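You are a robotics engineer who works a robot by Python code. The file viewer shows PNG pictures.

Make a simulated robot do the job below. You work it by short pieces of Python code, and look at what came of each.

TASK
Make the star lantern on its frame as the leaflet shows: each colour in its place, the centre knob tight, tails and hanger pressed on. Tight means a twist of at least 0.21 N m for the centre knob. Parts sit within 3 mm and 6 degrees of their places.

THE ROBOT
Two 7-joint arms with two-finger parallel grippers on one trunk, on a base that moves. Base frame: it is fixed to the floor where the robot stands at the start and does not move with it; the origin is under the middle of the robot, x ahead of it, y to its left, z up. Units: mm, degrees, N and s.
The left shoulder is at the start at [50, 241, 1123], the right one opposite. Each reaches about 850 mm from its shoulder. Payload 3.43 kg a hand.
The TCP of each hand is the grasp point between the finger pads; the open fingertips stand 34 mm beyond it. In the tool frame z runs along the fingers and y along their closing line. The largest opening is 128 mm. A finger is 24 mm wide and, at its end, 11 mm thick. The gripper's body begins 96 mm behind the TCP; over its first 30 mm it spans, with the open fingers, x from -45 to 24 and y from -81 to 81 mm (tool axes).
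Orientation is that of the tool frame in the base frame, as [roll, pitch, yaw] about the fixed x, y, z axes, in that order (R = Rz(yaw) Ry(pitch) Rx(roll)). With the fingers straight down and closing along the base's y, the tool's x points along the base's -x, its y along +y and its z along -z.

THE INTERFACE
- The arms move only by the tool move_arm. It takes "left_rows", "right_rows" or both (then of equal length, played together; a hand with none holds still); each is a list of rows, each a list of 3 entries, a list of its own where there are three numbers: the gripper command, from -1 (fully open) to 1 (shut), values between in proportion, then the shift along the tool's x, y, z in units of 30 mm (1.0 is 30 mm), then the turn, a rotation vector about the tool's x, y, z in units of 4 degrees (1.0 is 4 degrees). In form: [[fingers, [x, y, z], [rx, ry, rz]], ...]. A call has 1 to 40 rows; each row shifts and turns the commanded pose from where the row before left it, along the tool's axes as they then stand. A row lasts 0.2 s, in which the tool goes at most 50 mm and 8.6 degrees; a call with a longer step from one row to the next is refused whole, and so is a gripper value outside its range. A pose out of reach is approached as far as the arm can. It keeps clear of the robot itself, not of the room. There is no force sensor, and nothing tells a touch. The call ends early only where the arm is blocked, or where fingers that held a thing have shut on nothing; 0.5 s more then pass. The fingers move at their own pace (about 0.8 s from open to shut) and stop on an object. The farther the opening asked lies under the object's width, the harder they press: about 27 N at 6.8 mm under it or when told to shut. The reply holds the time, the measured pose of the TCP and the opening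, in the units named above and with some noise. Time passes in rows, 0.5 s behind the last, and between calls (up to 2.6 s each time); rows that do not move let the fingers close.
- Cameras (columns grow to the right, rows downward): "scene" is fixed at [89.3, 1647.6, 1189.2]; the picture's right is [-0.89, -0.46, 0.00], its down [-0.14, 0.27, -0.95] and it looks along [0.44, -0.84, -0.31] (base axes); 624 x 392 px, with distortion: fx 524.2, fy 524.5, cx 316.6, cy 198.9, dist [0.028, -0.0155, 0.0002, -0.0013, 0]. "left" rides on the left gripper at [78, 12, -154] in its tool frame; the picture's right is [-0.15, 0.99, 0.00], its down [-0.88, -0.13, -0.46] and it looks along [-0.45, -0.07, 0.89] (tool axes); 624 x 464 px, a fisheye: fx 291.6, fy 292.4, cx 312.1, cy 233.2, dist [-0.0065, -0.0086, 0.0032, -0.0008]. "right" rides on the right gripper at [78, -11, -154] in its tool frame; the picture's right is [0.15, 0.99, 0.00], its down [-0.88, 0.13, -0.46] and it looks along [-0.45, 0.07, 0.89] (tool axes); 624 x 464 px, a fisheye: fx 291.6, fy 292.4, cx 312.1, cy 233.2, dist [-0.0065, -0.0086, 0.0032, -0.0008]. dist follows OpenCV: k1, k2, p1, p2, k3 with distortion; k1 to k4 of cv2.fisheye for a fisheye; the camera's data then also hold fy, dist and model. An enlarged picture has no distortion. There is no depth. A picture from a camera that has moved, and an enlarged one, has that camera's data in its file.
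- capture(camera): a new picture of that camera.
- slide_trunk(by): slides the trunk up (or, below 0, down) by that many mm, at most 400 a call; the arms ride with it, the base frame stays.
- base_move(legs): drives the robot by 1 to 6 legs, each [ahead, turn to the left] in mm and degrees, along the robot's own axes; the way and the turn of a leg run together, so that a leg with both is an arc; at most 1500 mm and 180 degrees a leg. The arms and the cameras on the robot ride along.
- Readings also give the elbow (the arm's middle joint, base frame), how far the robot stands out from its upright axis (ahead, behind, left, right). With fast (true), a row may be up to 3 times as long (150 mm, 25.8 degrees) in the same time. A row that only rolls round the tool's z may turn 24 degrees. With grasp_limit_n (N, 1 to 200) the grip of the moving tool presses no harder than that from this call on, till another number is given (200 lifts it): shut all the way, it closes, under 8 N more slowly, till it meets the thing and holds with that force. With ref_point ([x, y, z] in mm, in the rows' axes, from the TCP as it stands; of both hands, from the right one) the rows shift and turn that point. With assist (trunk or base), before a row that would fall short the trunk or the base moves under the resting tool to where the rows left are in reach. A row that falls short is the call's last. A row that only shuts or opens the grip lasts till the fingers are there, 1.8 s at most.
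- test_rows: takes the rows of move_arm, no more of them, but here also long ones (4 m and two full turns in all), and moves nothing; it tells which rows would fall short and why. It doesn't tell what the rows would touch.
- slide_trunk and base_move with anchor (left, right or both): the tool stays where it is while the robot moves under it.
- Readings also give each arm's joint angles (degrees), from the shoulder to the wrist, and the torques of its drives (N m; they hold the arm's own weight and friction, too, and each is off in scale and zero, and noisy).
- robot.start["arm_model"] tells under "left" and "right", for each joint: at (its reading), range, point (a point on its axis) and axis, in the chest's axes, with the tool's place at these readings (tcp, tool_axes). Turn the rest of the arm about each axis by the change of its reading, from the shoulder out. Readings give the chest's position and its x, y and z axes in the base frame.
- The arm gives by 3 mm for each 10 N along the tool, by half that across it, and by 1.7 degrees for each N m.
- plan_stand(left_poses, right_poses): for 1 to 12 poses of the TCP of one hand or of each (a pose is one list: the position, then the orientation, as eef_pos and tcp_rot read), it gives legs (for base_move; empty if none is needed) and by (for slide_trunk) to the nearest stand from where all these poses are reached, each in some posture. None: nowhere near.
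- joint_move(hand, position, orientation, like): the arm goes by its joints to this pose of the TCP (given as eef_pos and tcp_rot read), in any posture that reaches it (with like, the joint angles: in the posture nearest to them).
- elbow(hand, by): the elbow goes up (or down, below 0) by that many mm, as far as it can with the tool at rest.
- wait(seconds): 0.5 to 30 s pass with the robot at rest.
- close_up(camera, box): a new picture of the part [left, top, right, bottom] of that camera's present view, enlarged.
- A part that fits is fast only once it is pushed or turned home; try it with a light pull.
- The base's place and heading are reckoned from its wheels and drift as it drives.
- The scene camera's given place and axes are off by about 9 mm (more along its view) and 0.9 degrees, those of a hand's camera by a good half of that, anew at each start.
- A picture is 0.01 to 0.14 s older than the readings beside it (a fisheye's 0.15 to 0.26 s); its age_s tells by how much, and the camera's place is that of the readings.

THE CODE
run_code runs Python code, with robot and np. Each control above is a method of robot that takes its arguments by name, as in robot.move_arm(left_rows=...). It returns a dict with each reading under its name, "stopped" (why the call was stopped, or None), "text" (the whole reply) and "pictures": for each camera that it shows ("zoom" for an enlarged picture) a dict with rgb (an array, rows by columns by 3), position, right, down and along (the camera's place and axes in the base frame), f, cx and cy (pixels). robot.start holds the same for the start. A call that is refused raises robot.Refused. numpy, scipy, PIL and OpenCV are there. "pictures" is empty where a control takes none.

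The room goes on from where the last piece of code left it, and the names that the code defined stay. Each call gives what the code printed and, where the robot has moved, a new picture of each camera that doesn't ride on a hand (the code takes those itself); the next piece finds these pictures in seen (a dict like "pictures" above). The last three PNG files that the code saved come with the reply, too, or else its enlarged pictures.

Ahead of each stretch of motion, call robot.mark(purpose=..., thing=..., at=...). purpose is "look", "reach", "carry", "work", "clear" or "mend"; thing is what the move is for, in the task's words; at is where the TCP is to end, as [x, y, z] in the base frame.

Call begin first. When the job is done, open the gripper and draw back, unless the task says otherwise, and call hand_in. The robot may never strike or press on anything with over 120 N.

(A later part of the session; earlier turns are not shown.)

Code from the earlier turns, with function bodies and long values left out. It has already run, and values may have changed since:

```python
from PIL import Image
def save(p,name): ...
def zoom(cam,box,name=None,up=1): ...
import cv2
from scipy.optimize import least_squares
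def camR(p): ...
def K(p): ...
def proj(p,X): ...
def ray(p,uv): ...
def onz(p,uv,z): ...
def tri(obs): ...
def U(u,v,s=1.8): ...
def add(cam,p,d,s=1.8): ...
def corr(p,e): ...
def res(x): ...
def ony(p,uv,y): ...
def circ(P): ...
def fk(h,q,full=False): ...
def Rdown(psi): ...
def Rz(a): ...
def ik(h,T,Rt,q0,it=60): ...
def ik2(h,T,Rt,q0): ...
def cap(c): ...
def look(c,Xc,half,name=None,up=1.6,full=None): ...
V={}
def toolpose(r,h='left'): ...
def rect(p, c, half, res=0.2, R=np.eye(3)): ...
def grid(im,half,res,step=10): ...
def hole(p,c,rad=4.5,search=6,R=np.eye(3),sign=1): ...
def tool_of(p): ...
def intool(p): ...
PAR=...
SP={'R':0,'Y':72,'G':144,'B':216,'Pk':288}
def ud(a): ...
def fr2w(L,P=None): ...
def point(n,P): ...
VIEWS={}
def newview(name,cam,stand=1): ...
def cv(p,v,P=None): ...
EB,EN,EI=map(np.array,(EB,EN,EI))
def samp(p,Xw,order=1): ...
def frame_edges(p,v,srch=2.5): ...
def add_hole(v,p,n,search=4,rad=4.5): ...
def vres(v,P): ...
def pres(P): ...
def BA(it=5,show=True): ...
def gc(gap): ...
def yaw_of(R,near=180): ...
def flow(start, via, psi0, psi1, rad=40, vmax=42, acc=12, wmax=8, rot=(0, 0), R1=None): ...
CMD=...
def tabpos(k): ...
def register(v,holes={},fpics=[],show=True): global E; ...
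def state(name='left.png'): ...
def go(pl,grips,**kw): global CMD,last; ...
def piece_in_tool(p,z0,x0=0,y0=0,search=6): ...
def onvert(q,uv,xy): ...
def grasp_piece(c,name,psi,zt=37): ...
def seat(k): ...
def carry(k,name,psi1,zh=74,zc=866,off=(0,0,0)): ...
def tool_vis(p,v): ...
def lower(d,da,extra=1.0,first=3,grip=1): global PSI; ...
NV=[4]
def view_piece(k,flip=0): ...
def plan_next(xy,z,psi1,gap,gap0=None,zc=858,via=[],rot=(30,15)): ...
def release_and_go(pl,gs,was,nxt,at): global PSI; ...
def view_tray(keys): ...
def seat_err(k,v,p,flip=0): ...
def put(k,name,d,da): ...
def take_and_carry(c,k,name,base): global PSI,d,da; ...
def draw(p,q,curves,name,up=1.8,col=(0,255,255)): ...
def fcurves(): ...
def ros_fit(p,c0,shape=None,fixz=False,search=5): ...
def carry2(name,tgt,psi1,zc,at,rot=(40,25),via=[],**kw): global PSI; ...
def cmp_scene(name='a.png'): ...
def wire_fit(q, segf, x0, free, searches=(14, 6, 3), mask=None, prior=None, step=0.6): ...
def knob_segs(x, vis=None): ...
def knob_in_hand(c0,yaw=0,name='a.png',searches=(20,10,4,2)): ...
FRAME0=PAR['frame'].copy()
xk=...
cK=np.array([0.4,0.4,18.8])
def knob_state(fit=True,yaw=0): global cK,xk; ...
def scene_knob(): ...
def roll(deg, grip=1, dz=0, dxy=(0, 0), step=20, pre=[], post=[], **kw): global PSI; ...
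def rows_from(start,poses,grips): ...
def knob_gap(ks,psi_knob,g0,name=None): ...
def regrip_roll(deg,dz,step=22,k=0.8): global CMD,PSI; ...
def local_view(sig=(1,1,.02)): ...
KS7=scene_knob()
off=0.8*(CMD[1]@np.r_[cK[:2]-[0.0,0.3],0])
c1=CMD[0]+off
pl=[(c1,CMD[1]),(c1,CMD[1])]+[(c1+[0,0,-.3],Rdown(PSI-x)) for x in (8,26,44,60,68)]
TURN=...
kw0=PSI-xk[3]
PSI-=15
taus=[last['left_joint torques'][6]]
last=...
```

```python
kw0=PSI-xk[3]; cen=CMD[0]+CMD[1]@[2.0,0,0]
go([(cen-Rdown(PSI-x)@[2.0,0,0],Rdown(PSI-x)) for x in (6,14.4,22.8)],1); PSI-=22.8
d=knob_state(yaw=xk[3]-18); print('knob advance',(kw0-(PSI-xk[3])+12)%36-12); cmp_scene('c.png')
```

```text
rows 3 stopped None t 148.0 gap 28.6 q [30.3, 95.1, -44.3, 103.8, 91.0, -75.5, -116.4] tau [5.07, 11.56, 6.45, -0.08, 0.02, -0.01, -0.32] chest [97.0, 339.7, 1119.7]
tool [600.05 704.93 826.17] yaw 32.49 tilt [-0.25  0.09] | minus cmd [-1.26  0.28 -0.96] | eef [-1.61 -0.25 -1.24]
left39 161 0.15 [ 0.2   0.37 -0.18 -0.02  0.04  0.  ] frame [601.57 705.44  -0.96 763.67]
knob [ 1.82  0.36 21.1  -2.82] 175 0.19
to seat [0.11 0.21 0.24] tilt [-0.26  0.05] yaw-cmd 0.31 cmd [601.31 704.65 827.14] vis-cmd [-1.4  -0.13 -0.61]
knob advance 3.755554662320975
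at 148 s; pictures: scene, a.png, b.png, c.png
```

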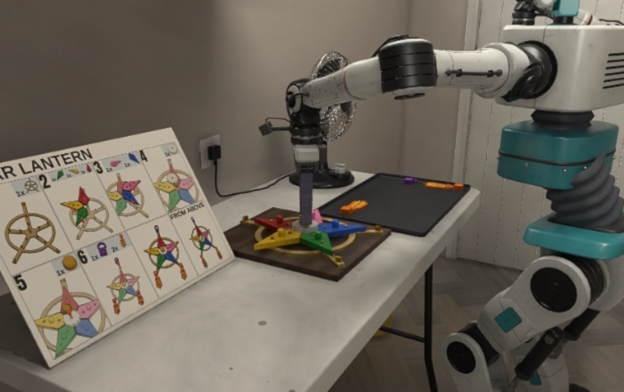

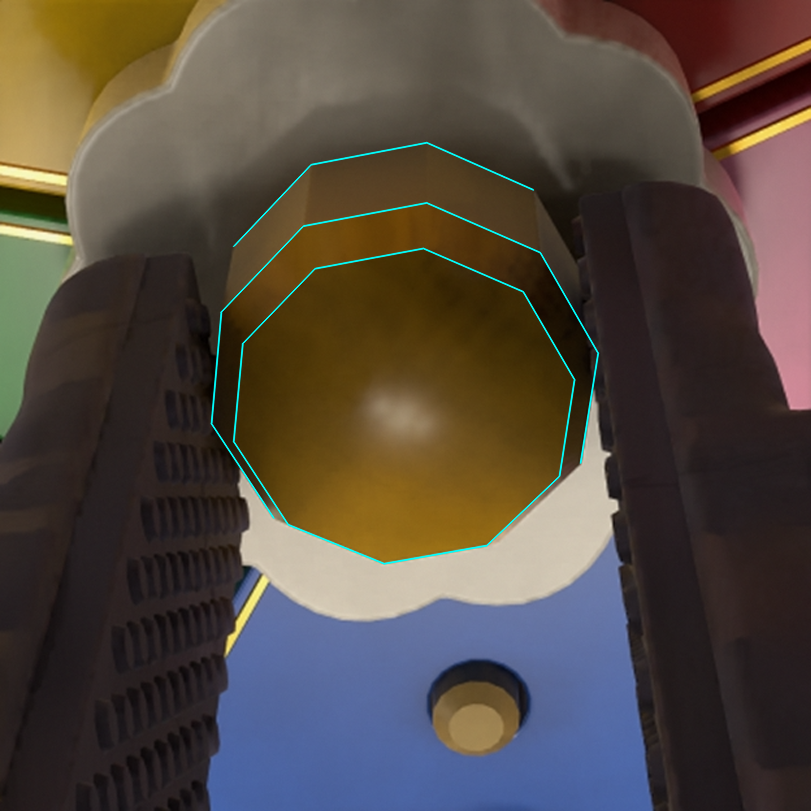

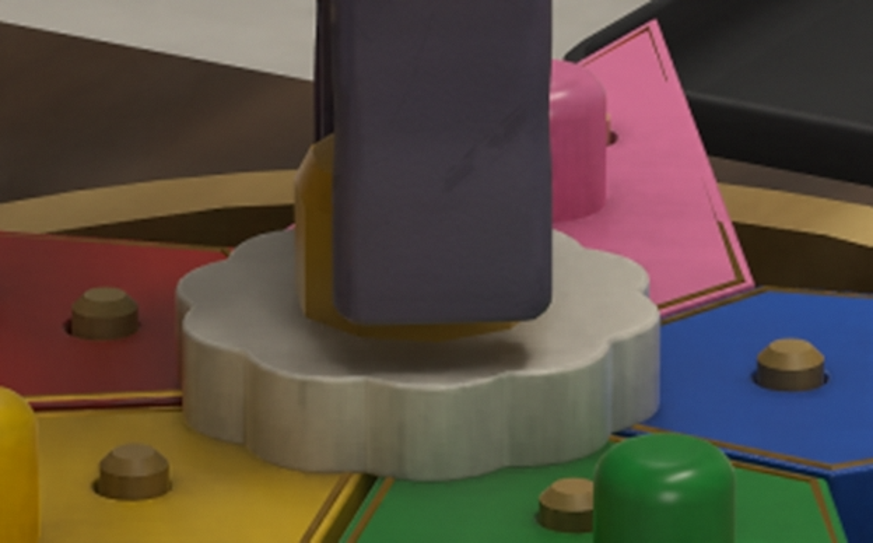

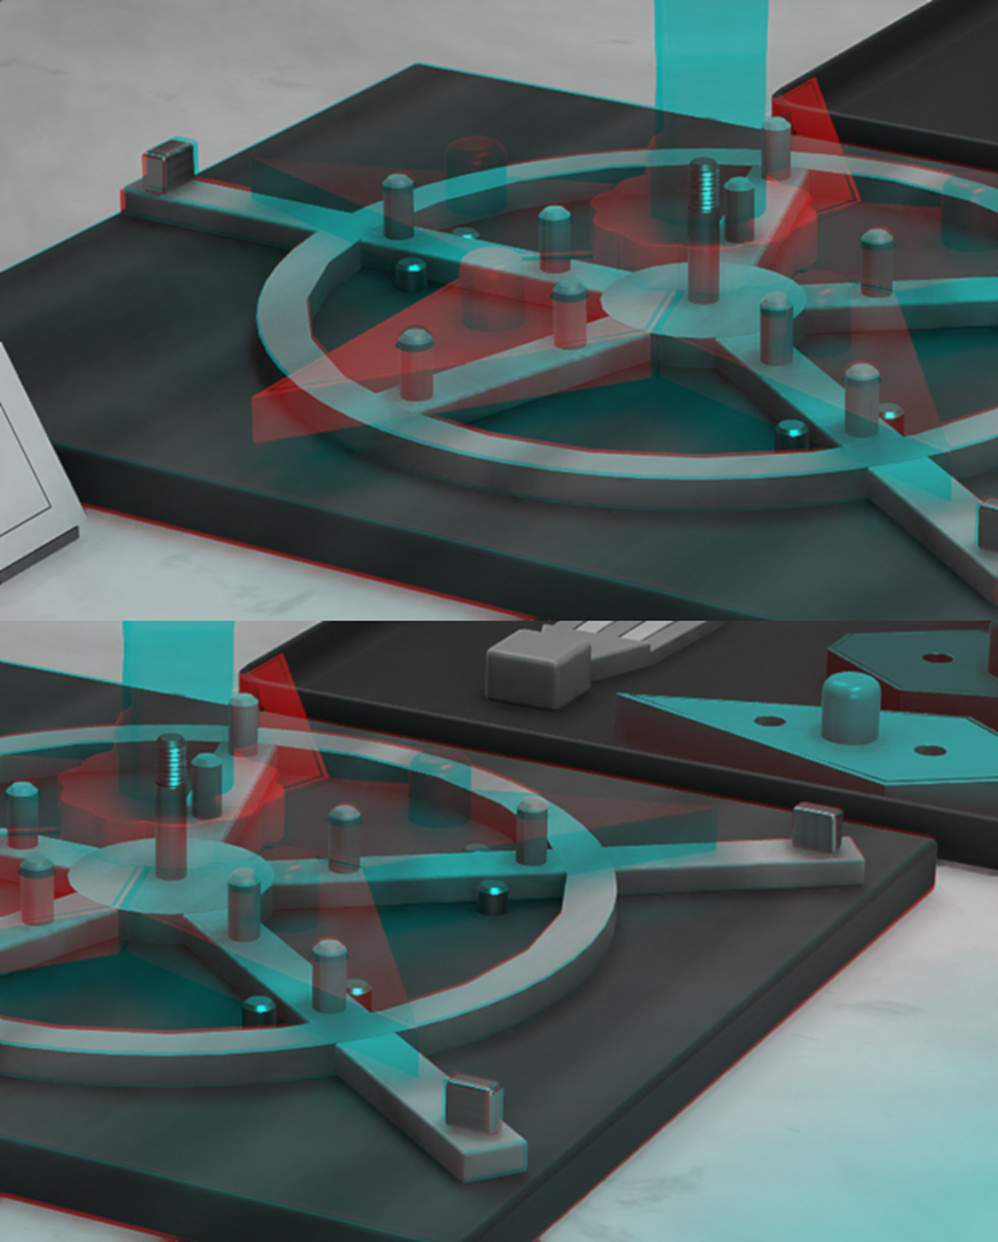

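```python
KW_TIGHT=PSI-xk[3]
P0=dict(PAR);P0['frame']=FRAME0
def tile(ims,n):
    while len(ims)%n: ims.append(0*ims[0])
    return np.vstack([np.hstack(ims[i:i+n]) for i in range(0,len(ims),n)])
def gam(im): return (255*(im/255.)**0.7).astype(np.uint8)
ims=[]
for k,vs in [('R',['left7','left9','left11']),('G',['left2','left4','left7']),('B',['left2','left10','left13'])]:
    for v_ in vs: ims.append(grid(rect(cv(V[v_]['tab'+k],v_),fr2w(ud(SP[k])*166+[0,0,11],P0),14,0.075,Rz(FRAME0[2]))[0],14,0.075,5))
Image.fromarray(gam(tile(ims,3))).save('a.png')
ims=[]
for k,c_,vs in [('han',[549,144,759],['left15','left6','right1']),('t1',[592,505,759],['left2','left9','left13']),('t2',[398,140,759],['left6','left12','right1'])]:
    for v_ in vs: ims.append(grid(rect(cv(V[v_][k],v_),c_,28,0.15)[0],28,0.15,10))
Image.fromarray(gam(tile(ims,3))).save('b.png')
SH=look('scene',[549,140,752],35);ST1=look('scene',[592,490,752],50);ST2=look('scene',[425,140,752],60)
Image.fromarray(tile([SH['rgb'],ST1['rgb'],ST2['rgb'],look('scene',tabpos('G'),20)['rgb']],2)).save('c.png')
```

```text
at 148 s; pictures: a.png, b.png, c.png
```

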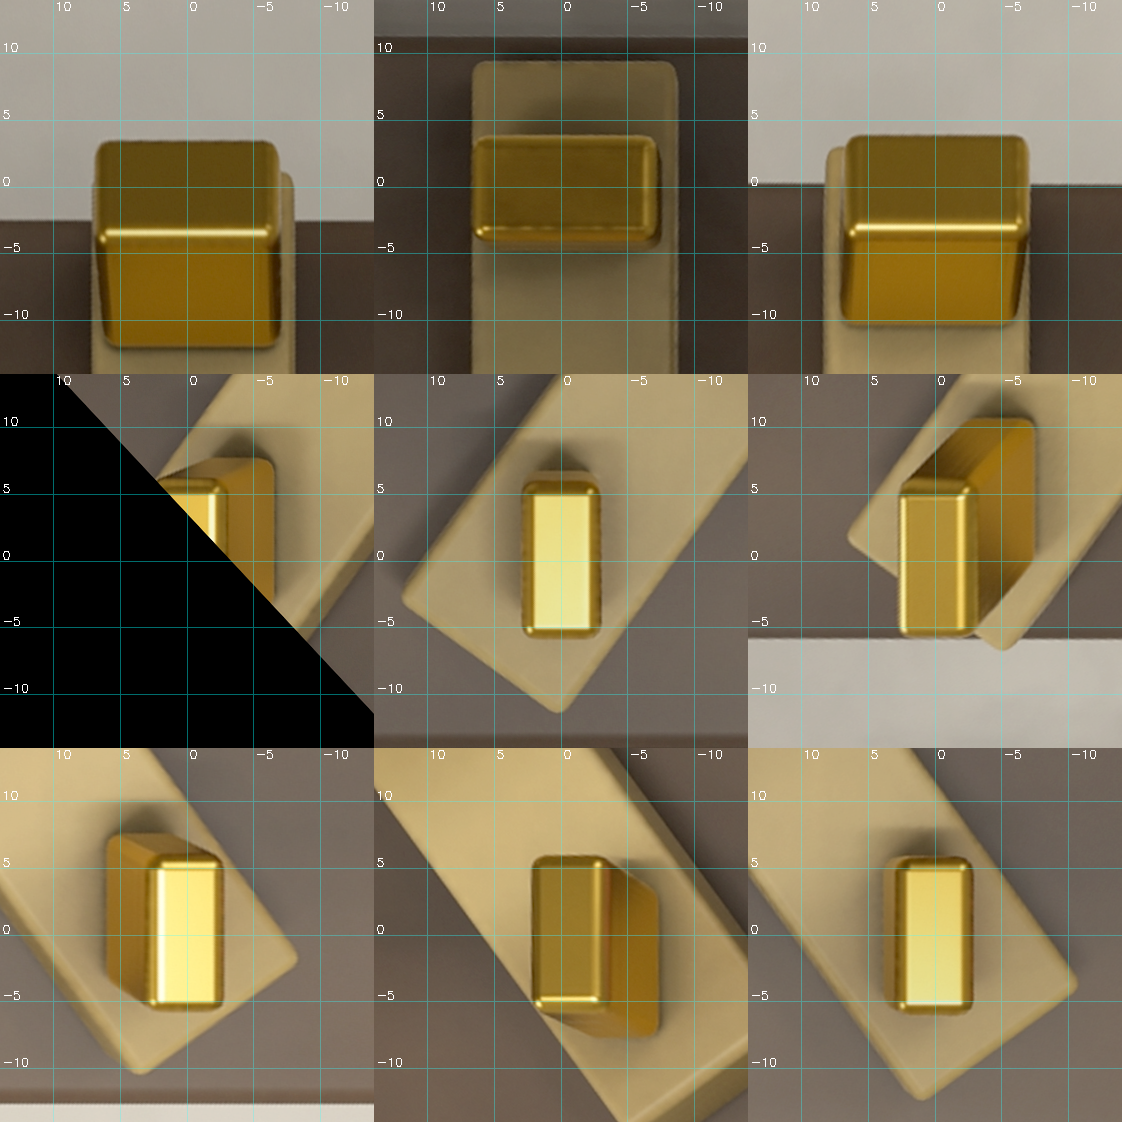

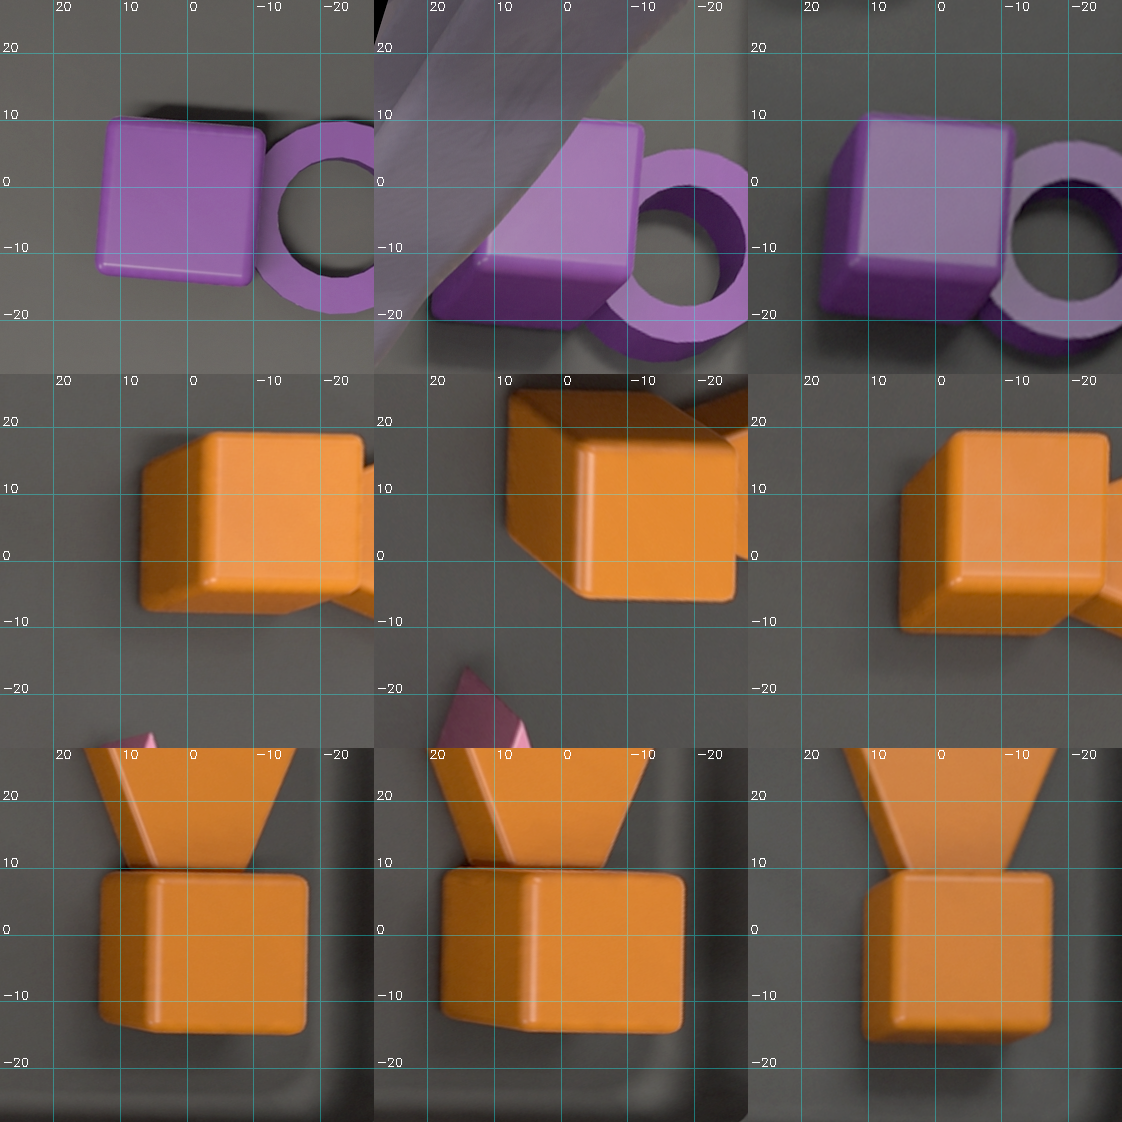

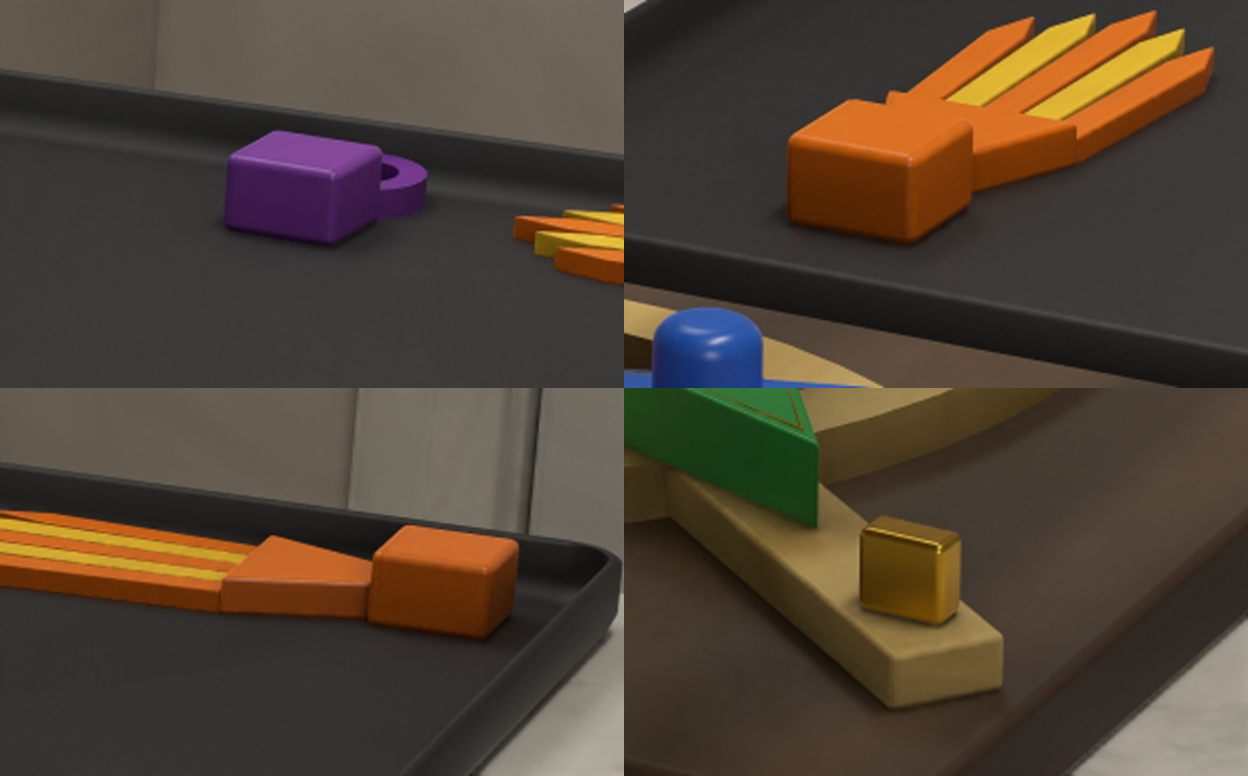

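```python
def box_edges(cam,c,R,size,r):
    h=np.array(size)/2-r; cl=R.T@(cam-c); out=[]
    for ax in range(3):
        a,b=[i for i in range(3) if i!=ax]
        for sa in(1,-1):
            for sb in(1,-1):
                if (cl[a]*sa>h[a])!=(cl[b]*sb>h[b]): out.append((ax,a,b,sa,sb))
    return out
def box_segs(cam,c,R,size,r,eds):
    h=np.array(size)/2-r; cl=R.T@(cam-c); S=[]
    for ax,a,b,sa,sb in eds:
        m=np.zeros(3);m[a]=sa*h[a];m[b]=sb*h[b]; e=np.eye(3)[ax]; n=np.cross(e,m-cl); n/=np.linalg.norm(n); n*=np.sign(n@m)
        S.append([m-e*h[ax]+n*r,m+e*h[ax]+n*r])
    return np.array(S)@R.T+c
def fit_box(q,c,yaw,size,r,free,Rb=np.eye(3),keep=None,searches=(16,8,3,2),mask=None):
    eds=box_edges(q['position'],np.array(c,float),Rb@Rz(yaw),size,r)
    if keep: eds=[e for e in eds if keep(e)]
    sg=lambda x:box_segs(q['position'],x[:3],Rb@Rz(x[3]),x[4:7],r,eds)
    x,n_,m_=wire_fit(q,sg,[*c,yaw,*size],free,searches=searches,step=.4,mask=mask); return x,n_,m_,sg(x)
ims=[]; zc_=745.1+8
for k,c_,yw,vs in [('han',[547.5,145,zc_],-95,['left15','right1']),('t1',[599,491,zc_],-91,['left2','left9','left13']),('t2',[395.3,134.5,zc_],-1,['left6','left12','right1'])]:
    for v_ in vs:
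        q=cv(V[v_][k],v_); x,n_,m_,S=fit_box(q,c_,yw,[24,24,16],1.6,[0,1,3],searches=(8,4,2)); x2=fit_box(q,x[:3],x[3],[24,24,16],1.6,[0,1,3,4,5],searches=(3,2)); print(k,v_,x[:4],n_,m_,x2[0][4:6],x2[2])
        im=draw(V[v_][k],q,S,None,2); uv=proj(q,x[:3])*2; im=cv2.getRectSubPix(im,(370,370),tuple(uv)); ims.append(im)
for p_,c_,yw in[(SH,[547.5,145,zc_],-95),(ST1,[599,491,zc_],-91),(ST2,[395.3,134.5,zc_],-1)]:
    q=cv(p_,'scene'); x,n_,m_,S=fit_box(q,c_,yw,[24,24,16],1.6,[0,2,6],searches=(6,3,2)); print('scene',x,n_,m_)
ims.append(cv2.getRectSubPix(draw(p_,q,S,None,2),(370,370),tuple(proj(q,x[:3])*2)))
Image.fromarray(tile(ims,3)).save('a.png')
pl,gs,ok=plan_next([548,144],761+46,85,44,zc=866,rot=(35,10))
pl2=flow(pl[-1],[[548,144,850],[767,702,860],[767,702,800]],85,179,vmax=100,wmax=20,acc=60); print(robot.test_rows(left_rows=rows_from(CMD,pl+pl2,0))['text'])
```

```text
han left15 [546.81 145.02 753.1  -95.04] 269 0.42 [23.54 24.03] 0.02
han right1 [547.02 144.75 753.1  -95.36] 269 0.38 [23.67 23.78] 0.07
t1 left2 [599.05 491.29 753.1  -90.36] 269 0.38 [23.4  23.84] 0.12
t1 left9 [598.7  491.35 753.1  -91.6 ] 267 0.3 [23.73 23.92] 0.11
t1 left13 [598.95 491.51 753.1  -90.9 ] 269 0.41 [23.56 23.74] 0.12
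t2 left6 [395.3  134.5  753.1   -0.69] 268 0.31 [24.14 23.79] 0.09
t2 left12 [395.44 134.73 753.1   -0.95] 270 0.23 [24.05 23.55] 0.09
t2 right1 [395.52 134.71 753.1   -0.56] 267 0.27 [23.86 23.82] 0.13
scene [546.49 145.   753.31 -95.    24.    24.    15.  ] 261 0.38
scene [599.07 491.   752.9  -91.    24.    24.    15.45] 254 0.38
scene [395.34 134.5  752.94  -1.    24.    24.    15.68] 268 0.16
20 every row is in reach
every row is in reach
at 148 s; pictures: scene, a.png
```

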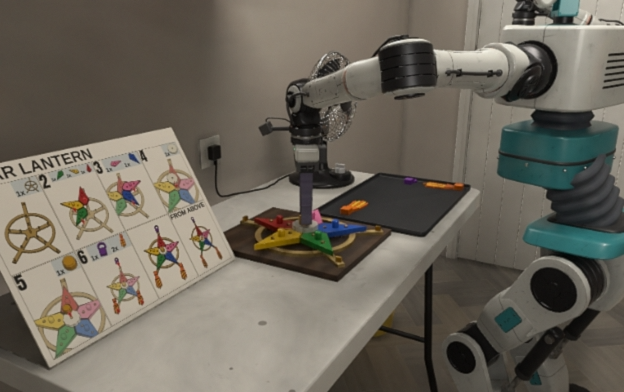

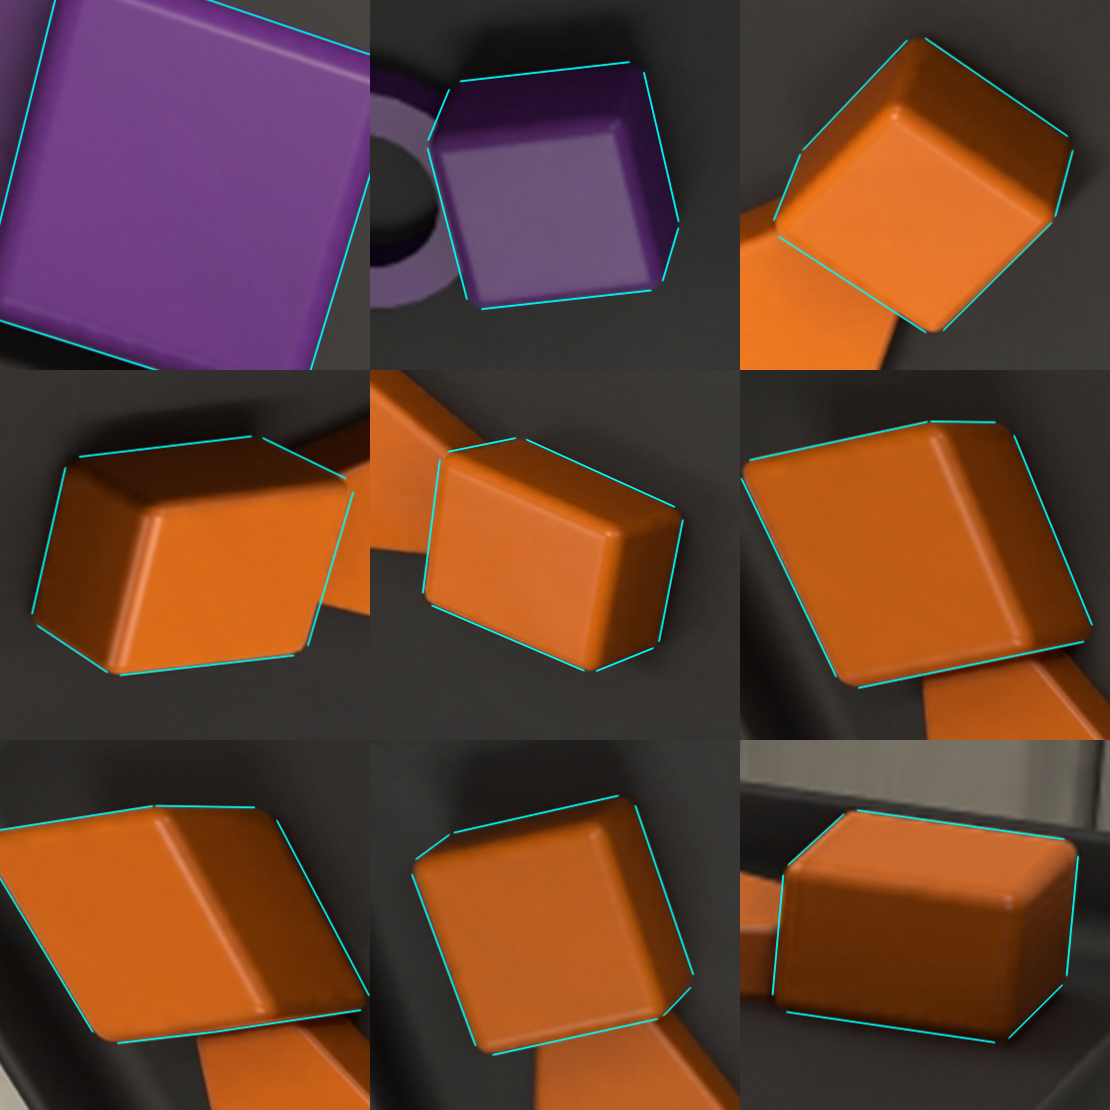

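```python
robot.mark(purpose='clear',thing='centre knob',at=CMD[0].tolist()); go(pl[:1],gs[:1])
d=knob_state(yaw=xk[3]); print('knob unwound by',PSI-xk[3]-KW_TIGHT); KW_REL=PSI-xk[3]
robot.mark(purpose='reach',thing='hanger',at=[547,145,783]); go(pl[1:]+pl[-1:],gs[1:]+gs[-1:]); PSI=85
BS=[24,24,16]
def block_in_tool(c0,yaw=0,name='a.png',searches=(24,12,5,2),free=[0,1,2,3]):
    t,R=tool_of(cap('left')); p=look('left',t+R@np.array(c0,float),30); q=intool(p)
    x,n_,m_,S=fit_box(q,c0,yaw,BS,2.0,[0,1],searches=searches[:2])
    x,n_,m_,S=fit_box(q,x[:3],yaw,BS,2.0,free,searches=searches[1:]); print('block',x[:4],n_,m_); draw(p,q,S,name,1.3); return x[:4]
t,R=state(); c=R.T@(np.array([546.9,145,753.1])-t); print(c,CMD[0][2]-753.1); xb=block_in_tool(c)
KS8=scene_knob(); knob_gap(KS8,KW_REL,-0.4,'b.png')
```

```text
rows 1 stopped None t 148.7 gap 43.5 q [30.3, 95.1, -44.3, 103.8, 91.0, -75.5, -116.9] tau [5.53, 11.19, 6.44, -0.55, 0.06, -0.07, -0.07] chest [97.0, 339.7, 1119.6]
tool [598.73 704.93 827.18] yaw 32.11 tilt [-0.11  0.09] | minus cmd [-2.58  0.28  0.05] | eef [-1.71 -0.25 -1.24]
left40 183 0.15 [ 0.01 -0.61  0.58 -0.05  0.2  -0.27] frame [601.05 705.23  -0.99 763.67]
knob [ 1.88  0.33 21.12 -4.99] 175 0.19
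to seat [0.28 0.11 0.32] tilt [-0.13  0.01] yaw-cmd 0.24 cmd [601.31 704.65 827.14] vis-cmd [-2.22 -0.27 -0.67]
knob unwound by 2.168468873599444
rows 20 stopped None t 152.9 gap 43.5 q [72.6, 3.0, -78.5, 70.6, 70.3, -93.8, -9.3] tau [13.37, -0.96, 5.65, 2.11, 0.04, -0.02, -0.03] chest [97.0, 339.7, 1119.9]
tool [546.99 143.04 807.85] yaw 84.92 tilt [-0.17 -0.07] | minus cmd [-1.01 -0.96  0.85] | eef [-1.   0.3  0.9]
[ 2.03 -0.11 54.75] 53.89999999999998
block [ 0.84  0.77 53.47  0.09] 260 0.28
knob lateral, gap [ 0.32 -0.41] 129 0.1 rosette rims [array([ 0.67, -0.97]), array([ 0.95, -0.21])]
at 153 s; pictures: scene, left.png, a.png, b.png
```

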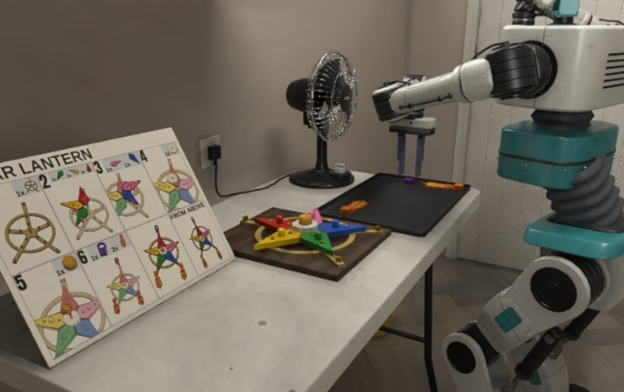

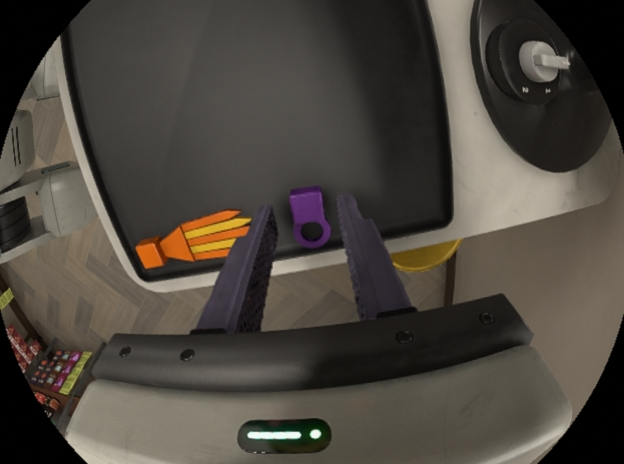

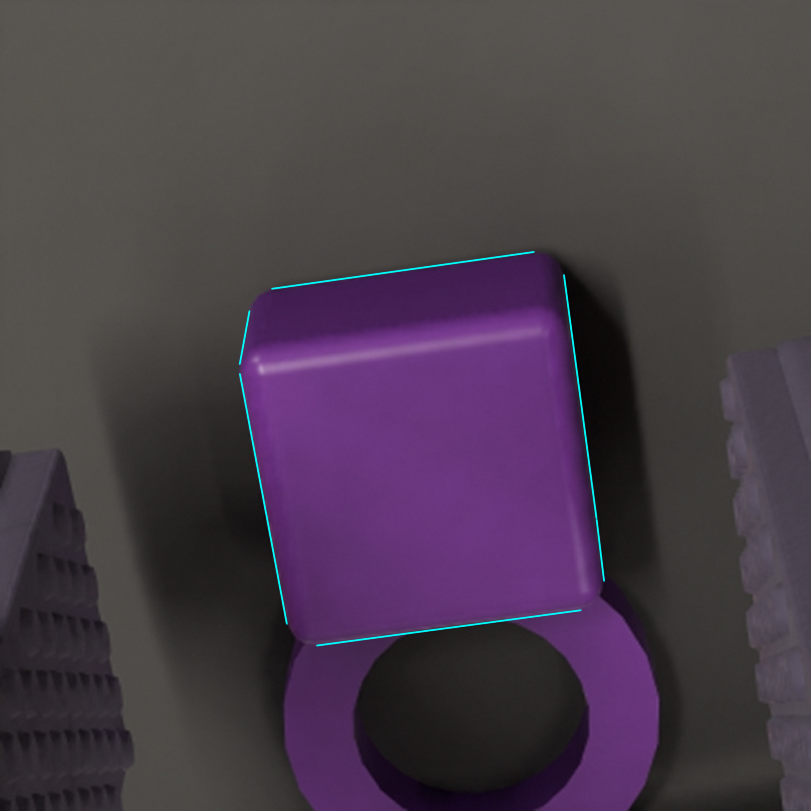

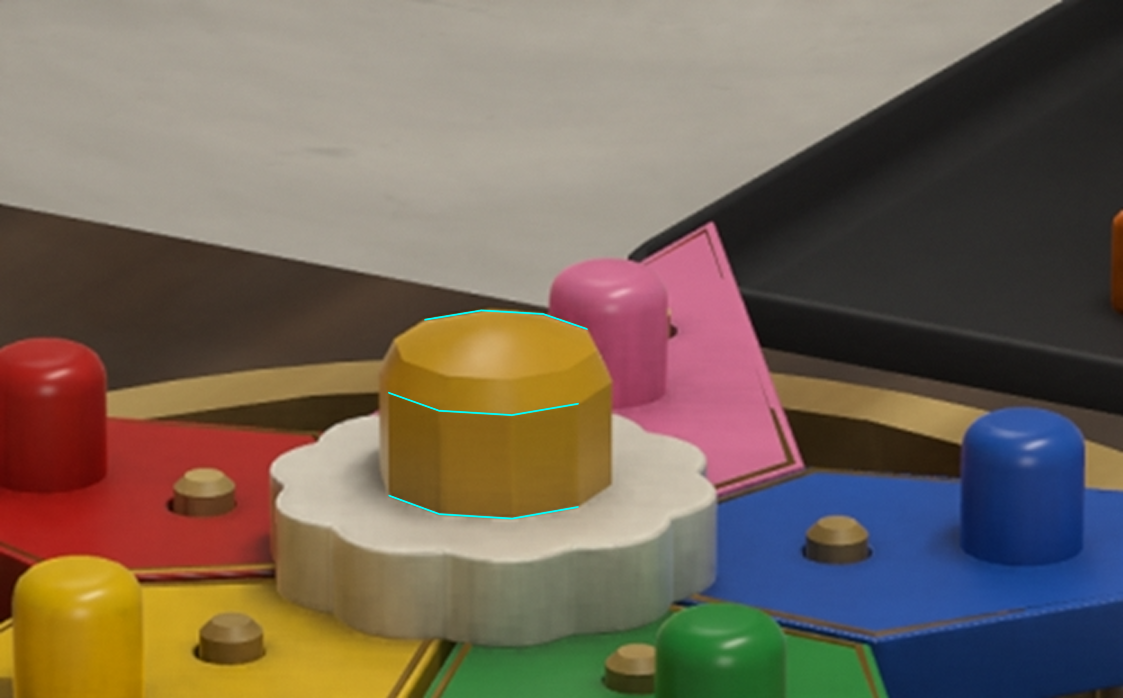

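```python
def grasp_block(xb,gap,zt=29.8,yoff=0.3,xoff=0):
    global PSI
    tgt=CMD[0]+CMD[1]@(xb[:3]-[xoff,yoff,zt]); pl=flow(CMD,[tgt],PSI,PSI-xb[3],acc=8); PSI-=xb[3]; go(pl+[pl[-1]],[gc(gap)]*len(pl)+[1])
grasp_block(xb,44); t,R=state(); xb=block_in_tool([0,0.3,29.8],name='c.png')
def tab(k): return fr2w(ud(SP[k])*166)
def tab_state(k,psi_t,refit=True):
    global xb
    NV[0]+=1; v='left%d'%NV[0]; t,R=state()
    V[v]={'f1':look('left',fr2w(ud(SP[k])*125),60),'f2':look('left',fr2w(ud(SP[k])*40),125)}
    newview(v,'left'); sN=np.array([.7,.7,.7,.08,.08,.08]); F0=PAR['frame'].copy(); x=np.zeros(9)+1e-3
    for s_ in (3.5,2,.8):
        VIEWS[v]['edges']=[frame_edges(V[v][k_],v,s_) for k_ in('f1','f2')]
        def f(x): P=dict(PAR);P['N'+v]=x[:6];P['frame']=F0+np.r_[x[6:],0]; r=vres(v,P); return np.r_[np.sign(r)*1.5*np.sqrt(np.log1p((r/1.5)**2)),x[:6]/sN,x[6:]/[.6,.6,.4]]
        x=least_squares(f,x,x_scale=[1,1,1,.2,.2,.2,1,1,.3]).x; PAR['N'+v]=x[:6]; PAR['frame']=F0+np.r_[x[6:],0]
    r0=vres(v,PAR); print(v,len(r0),[int((EI[e[1]]==0).sum()) for e in VIEWS[v]['edges']],np.median(np.abs(r0)).round(2),PAR['N'+v],'frame',PAR['frame'])
    if refit: xb=block_in_tool(xb[:3],xb[3],name=None,searches=(10,6,3,2))
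    t,R=tool_vis(V[v]['f1'],v); d=tab(k)-(t+R@(xb[:3]+[0,0,8])); da=(psi_t+PAR['frame'][2]-(yaw_of(R)-xb[3])+180)%360-180
    print('to seat',d,'turn %.2f'%da,'tilt',R[:2,2]*57.3,'vis-cmd',t-CMD[0])
    q=cv(V[v]['f1'],v); cb=t+R@xb[:3]; Rb=R@Rz(xb[3]); S=box_segs(q['position'],cb,Rb,BS,2,box_edges(q['position'],cb,Rb,BS,2))
    sp=[fr2w([ud(SP[k])*r_+ud(SP[k]+90)*w_ for r_,w_ in[(115,7.8),(174,7.8),(174,-7.8),(115,-7.8)]])]
    draw(V[v]['f1'],q,fcurves()+list(S)+sp,'a.png',1.5); look('scene',tab(k)+[0,0,14],32,'b.png',1.4)
    return d,da
if 21<last['left_finger_gap']<25:
    psi=180+PAR['frame'][2]+xb[3]; tgt=tab('R')-Rdown(psi)@[xb[0],xb[1],0]+[1.2,-1.3,12+xb[2]+8+5]
    if carry2('hanger',tgt,psi,850,tab('R')+[0,0,38],via=[[620,480,848]]):
        last=robot.wait(seconds=0.5); d,da=tab_state('R',180)
```

```text
rows 5 stopped None t 154.9 gap 22.9 q [70.4, 2.9, -79.6, 69.2, 68.7, -91.4, -10.3] tau [13.73, -1.97, 5.55, 1.79, 0.03, -0.05, -0.02] chest [96.9, 339.7, 1119.9]
tool [546.94 145.36 783.71] yaw 84.96 tilt [-0.24 -0.02] | minus cmd [-1.61  0.56  0.38] | eef [-1.05 -0.5  -1.13]
block [-0.08  0.55 29.08  0.65] 255 0.24
20 every row is in reach
rows 20 stopped None t 159.3 gap 22.9 q [67.2, 60.0, -62.0, 52.7, 76.2, -89.5, 10.2] tau [10.78, 5.2, 5.01, 1.48, 0.08, -0.02, -0.03] chest [97.7, 339.3, 1116.9]
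tool [768.29 699.32 818.52] yaw 179.60 tilt [0.1 0.1] | minus cmd [ 0.15 -1.2   0.77] | eef [ 0.96  0.08 -1.95]
left41 109 [10, 8] 0.11 [ 0.31 -0.38  0.87 -0.02  0.03  0.  ] frame [600.97 705.01  -1.42 763.67]
block [-0.64  0.73 30.33  0.98] 254 0.23
to seat [ -2.28   0.38 -15.61] turn -0.06 tilt [0.13 0.12] vis-cmd [ 0.33 -0.82 -0.15]
at 160 s; pictures: scene, left.png, a.png, b.png
```

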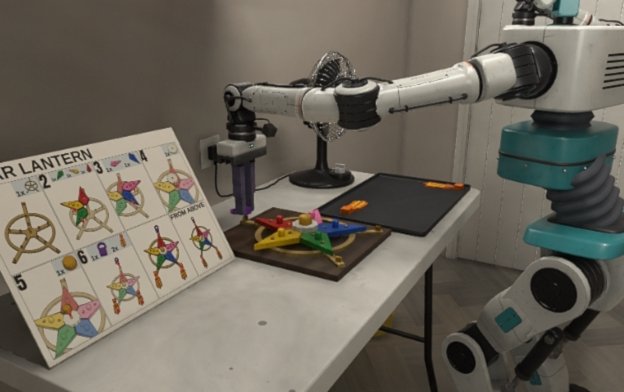

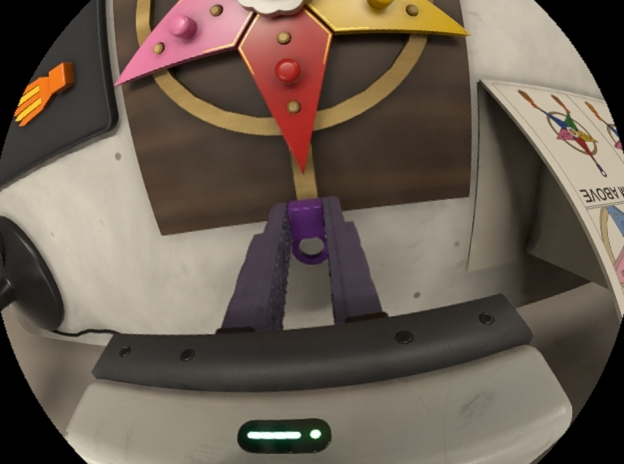

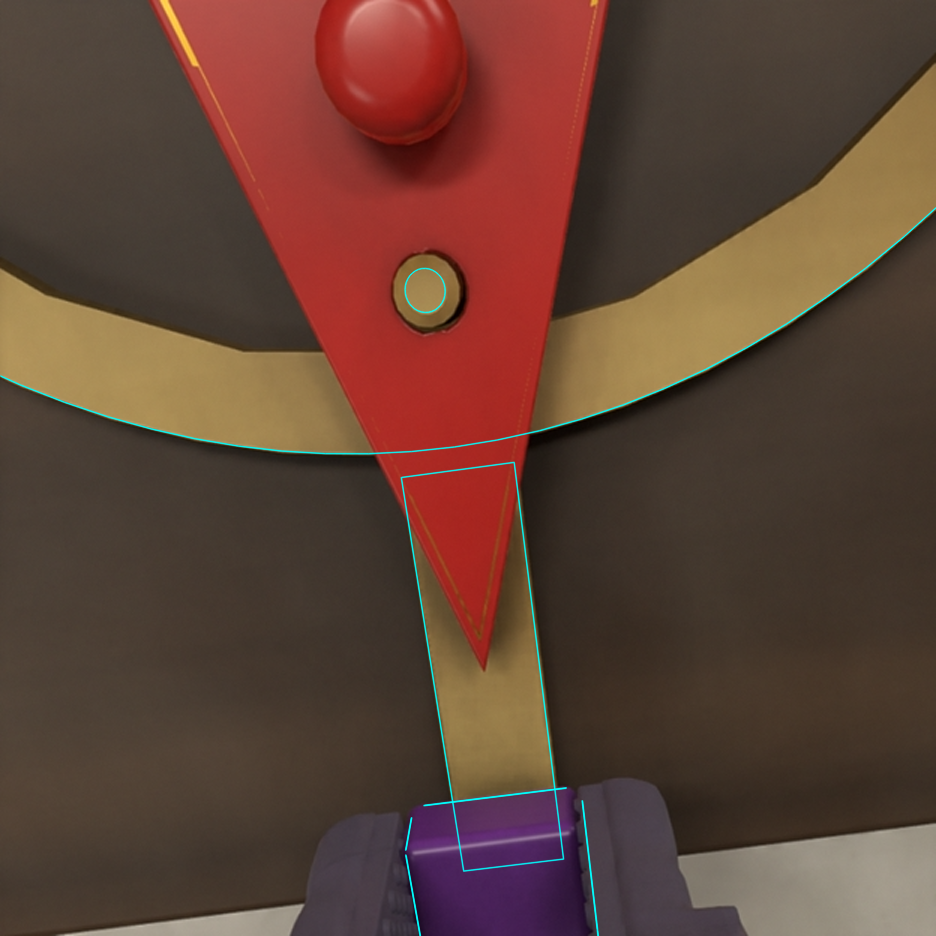

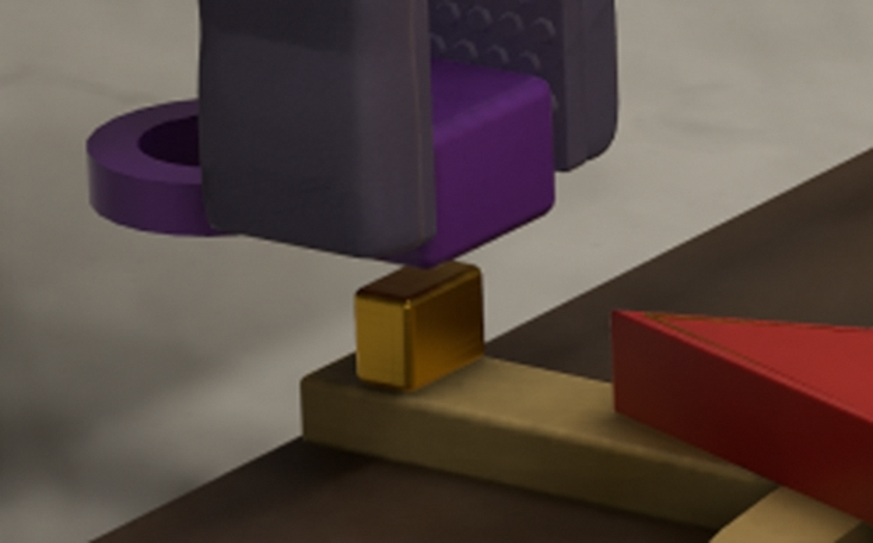

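```python
TS={'R':[8,14,12],'G':[12,6,12],'B':[12,6,12]}
def scene_rel(k,d,name='b.png',sel=None):
    p=look('scene',tab(k)+[0,0,14],32); q=cv(p,'scene'); vw=tab(k)-q['position']; lat=np.cross([0,0,1],vw); lat/=np.linalg.norm(lat); Rf=Rz(PAR['frame'][2]); cam=q['position']
    def one(c,size,r,mask,searches):
        eds=box_edges(cam,c,Rf,size,r); sg=lambda x:box_segs(cam,c+lat*x[0]+[0,0,x[1]],Rf,size,r,eds)
        x,n_,m_=wire_fit(q,sg,[0,0],[0,1],searches=searches,step=.3,mask=mask); return x,n_,m_,sg(x)
    cb=tab(k)-d+[0,0,8]; tt=cb+[0,0,xb[2]]
    def unhidden(P_):
        ok=np.ones(len(P_),bool)
        for s_ in np.arange(0,60,1.):
            Q=(P_-vw/np.linalg.norm(vw)*s_-tt)@Rf; ok&=~((np.abs(Q[:,0])<13.5)&(Q[:,1]>10.5)&(Q[:,1]<24)&(Q[:,2]>-35))
        return ok
    xt,nt,mt,St=one(tab(k)+[0,0,6],TS[k],1.0,None,(8,4,2)); xo,no,mo,So=one(cb,BS,2.0,unhidden,(10,5,2))
    print('tab',xt,nt,mt,'block',xo,no,mo,'lat',lat[:2]); print('scene: lateral to seat %.2f (hand %.2f), height %.2f (hand %.2f)'%(d@lat+xt[0]-xo[0],d@lat,d[2]+xt[1]-xo[1],d[2]))
    draw(p,q,list(St)+list(So),name,1.7); return lat,xt,xo
lat,xt,xo=scene_rel('R',d)
xb2=block_in_tool(xb[:3],xb[3],name='a.png',searches=(10,6,3,2))
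```

```text
tab [ 0.71 -0.14] 168 0.63 block [ 0.12 -0.02] 152 0.18 lat [0.81 0.59]
scene: lateral to seat -1.02 (hand -1.62), height -15.73 (hand -15.61)
block [-0.64  0.73 30.32  0.95] 260 0.23
at 160 s; pictures: b.png, a.png
```

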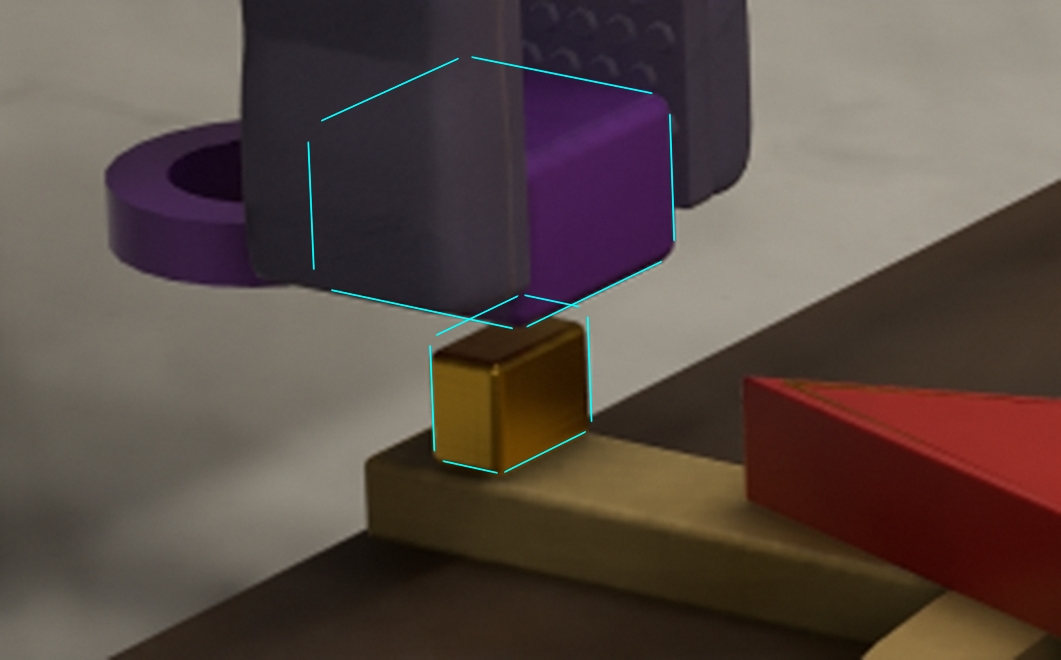

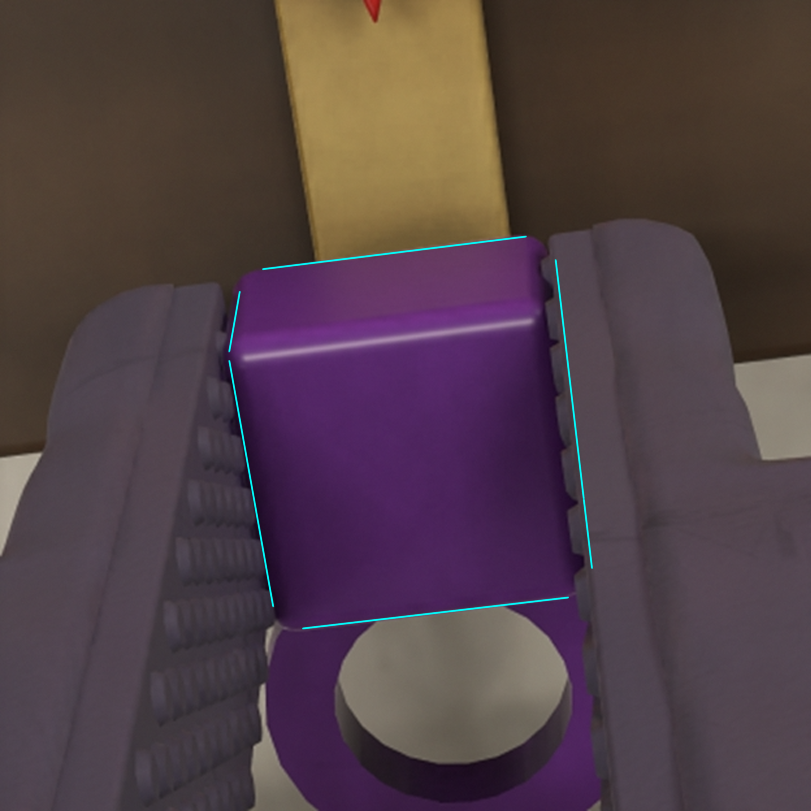

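```python
TS={'R':[7.7,13.7,10.3],'G':[11.7,5.7,10.3],'B':[11.7,5.7,10.3]}
xb=np.array([-0.3,0.5,29.6,0.9])
c1=CMD[0]+[-1.8,0.6,-3.3]; go([(c1,Rdown(PSI))]*2,1)
d,da=tab_state('R',180,refit=False); lat,xt,xo=scene_rel('R',d)
```

```text
rows 2 stopped None t 160.3 gap 22.9 q [66.6, 60.3, -61.9, 53.3, 76.4, -89.1, 10.4] tau [11.2, 4.94, 5.17, 0.8, 0.12, -0.07, -0.07] chest [97.7, 339.4, 1116.9]
tool [766.78 700.3  815.33] yaw 179.62 tilt [0.24 0.04] | minus cmd [ 0.44 -0.82  0.88] | eef [ 0.36 -0.02  0.35]
left42 111 [9, 9] 0.18 [-0.06  0.41 -0.53  0.01  0.01  0.01] frame [600.89 705.07  -1.38 763.67]
to seat [ -0.49   0.28 -14.72] turn -0.11 tilt [0.24 0.06] vis-cmd [ 0.54 -0.87  1.53]
tab [ 0.76 -1.07] 149 0.29 block [ 0.53 -2.27] 158 0.22 lat [0.81 0.59]
scene: lateral to seat -0.00 (hand -0.23), height -13.52 (hand -14.72)
at 160 s; pictures: scene, left.png, a.png, b.png
```

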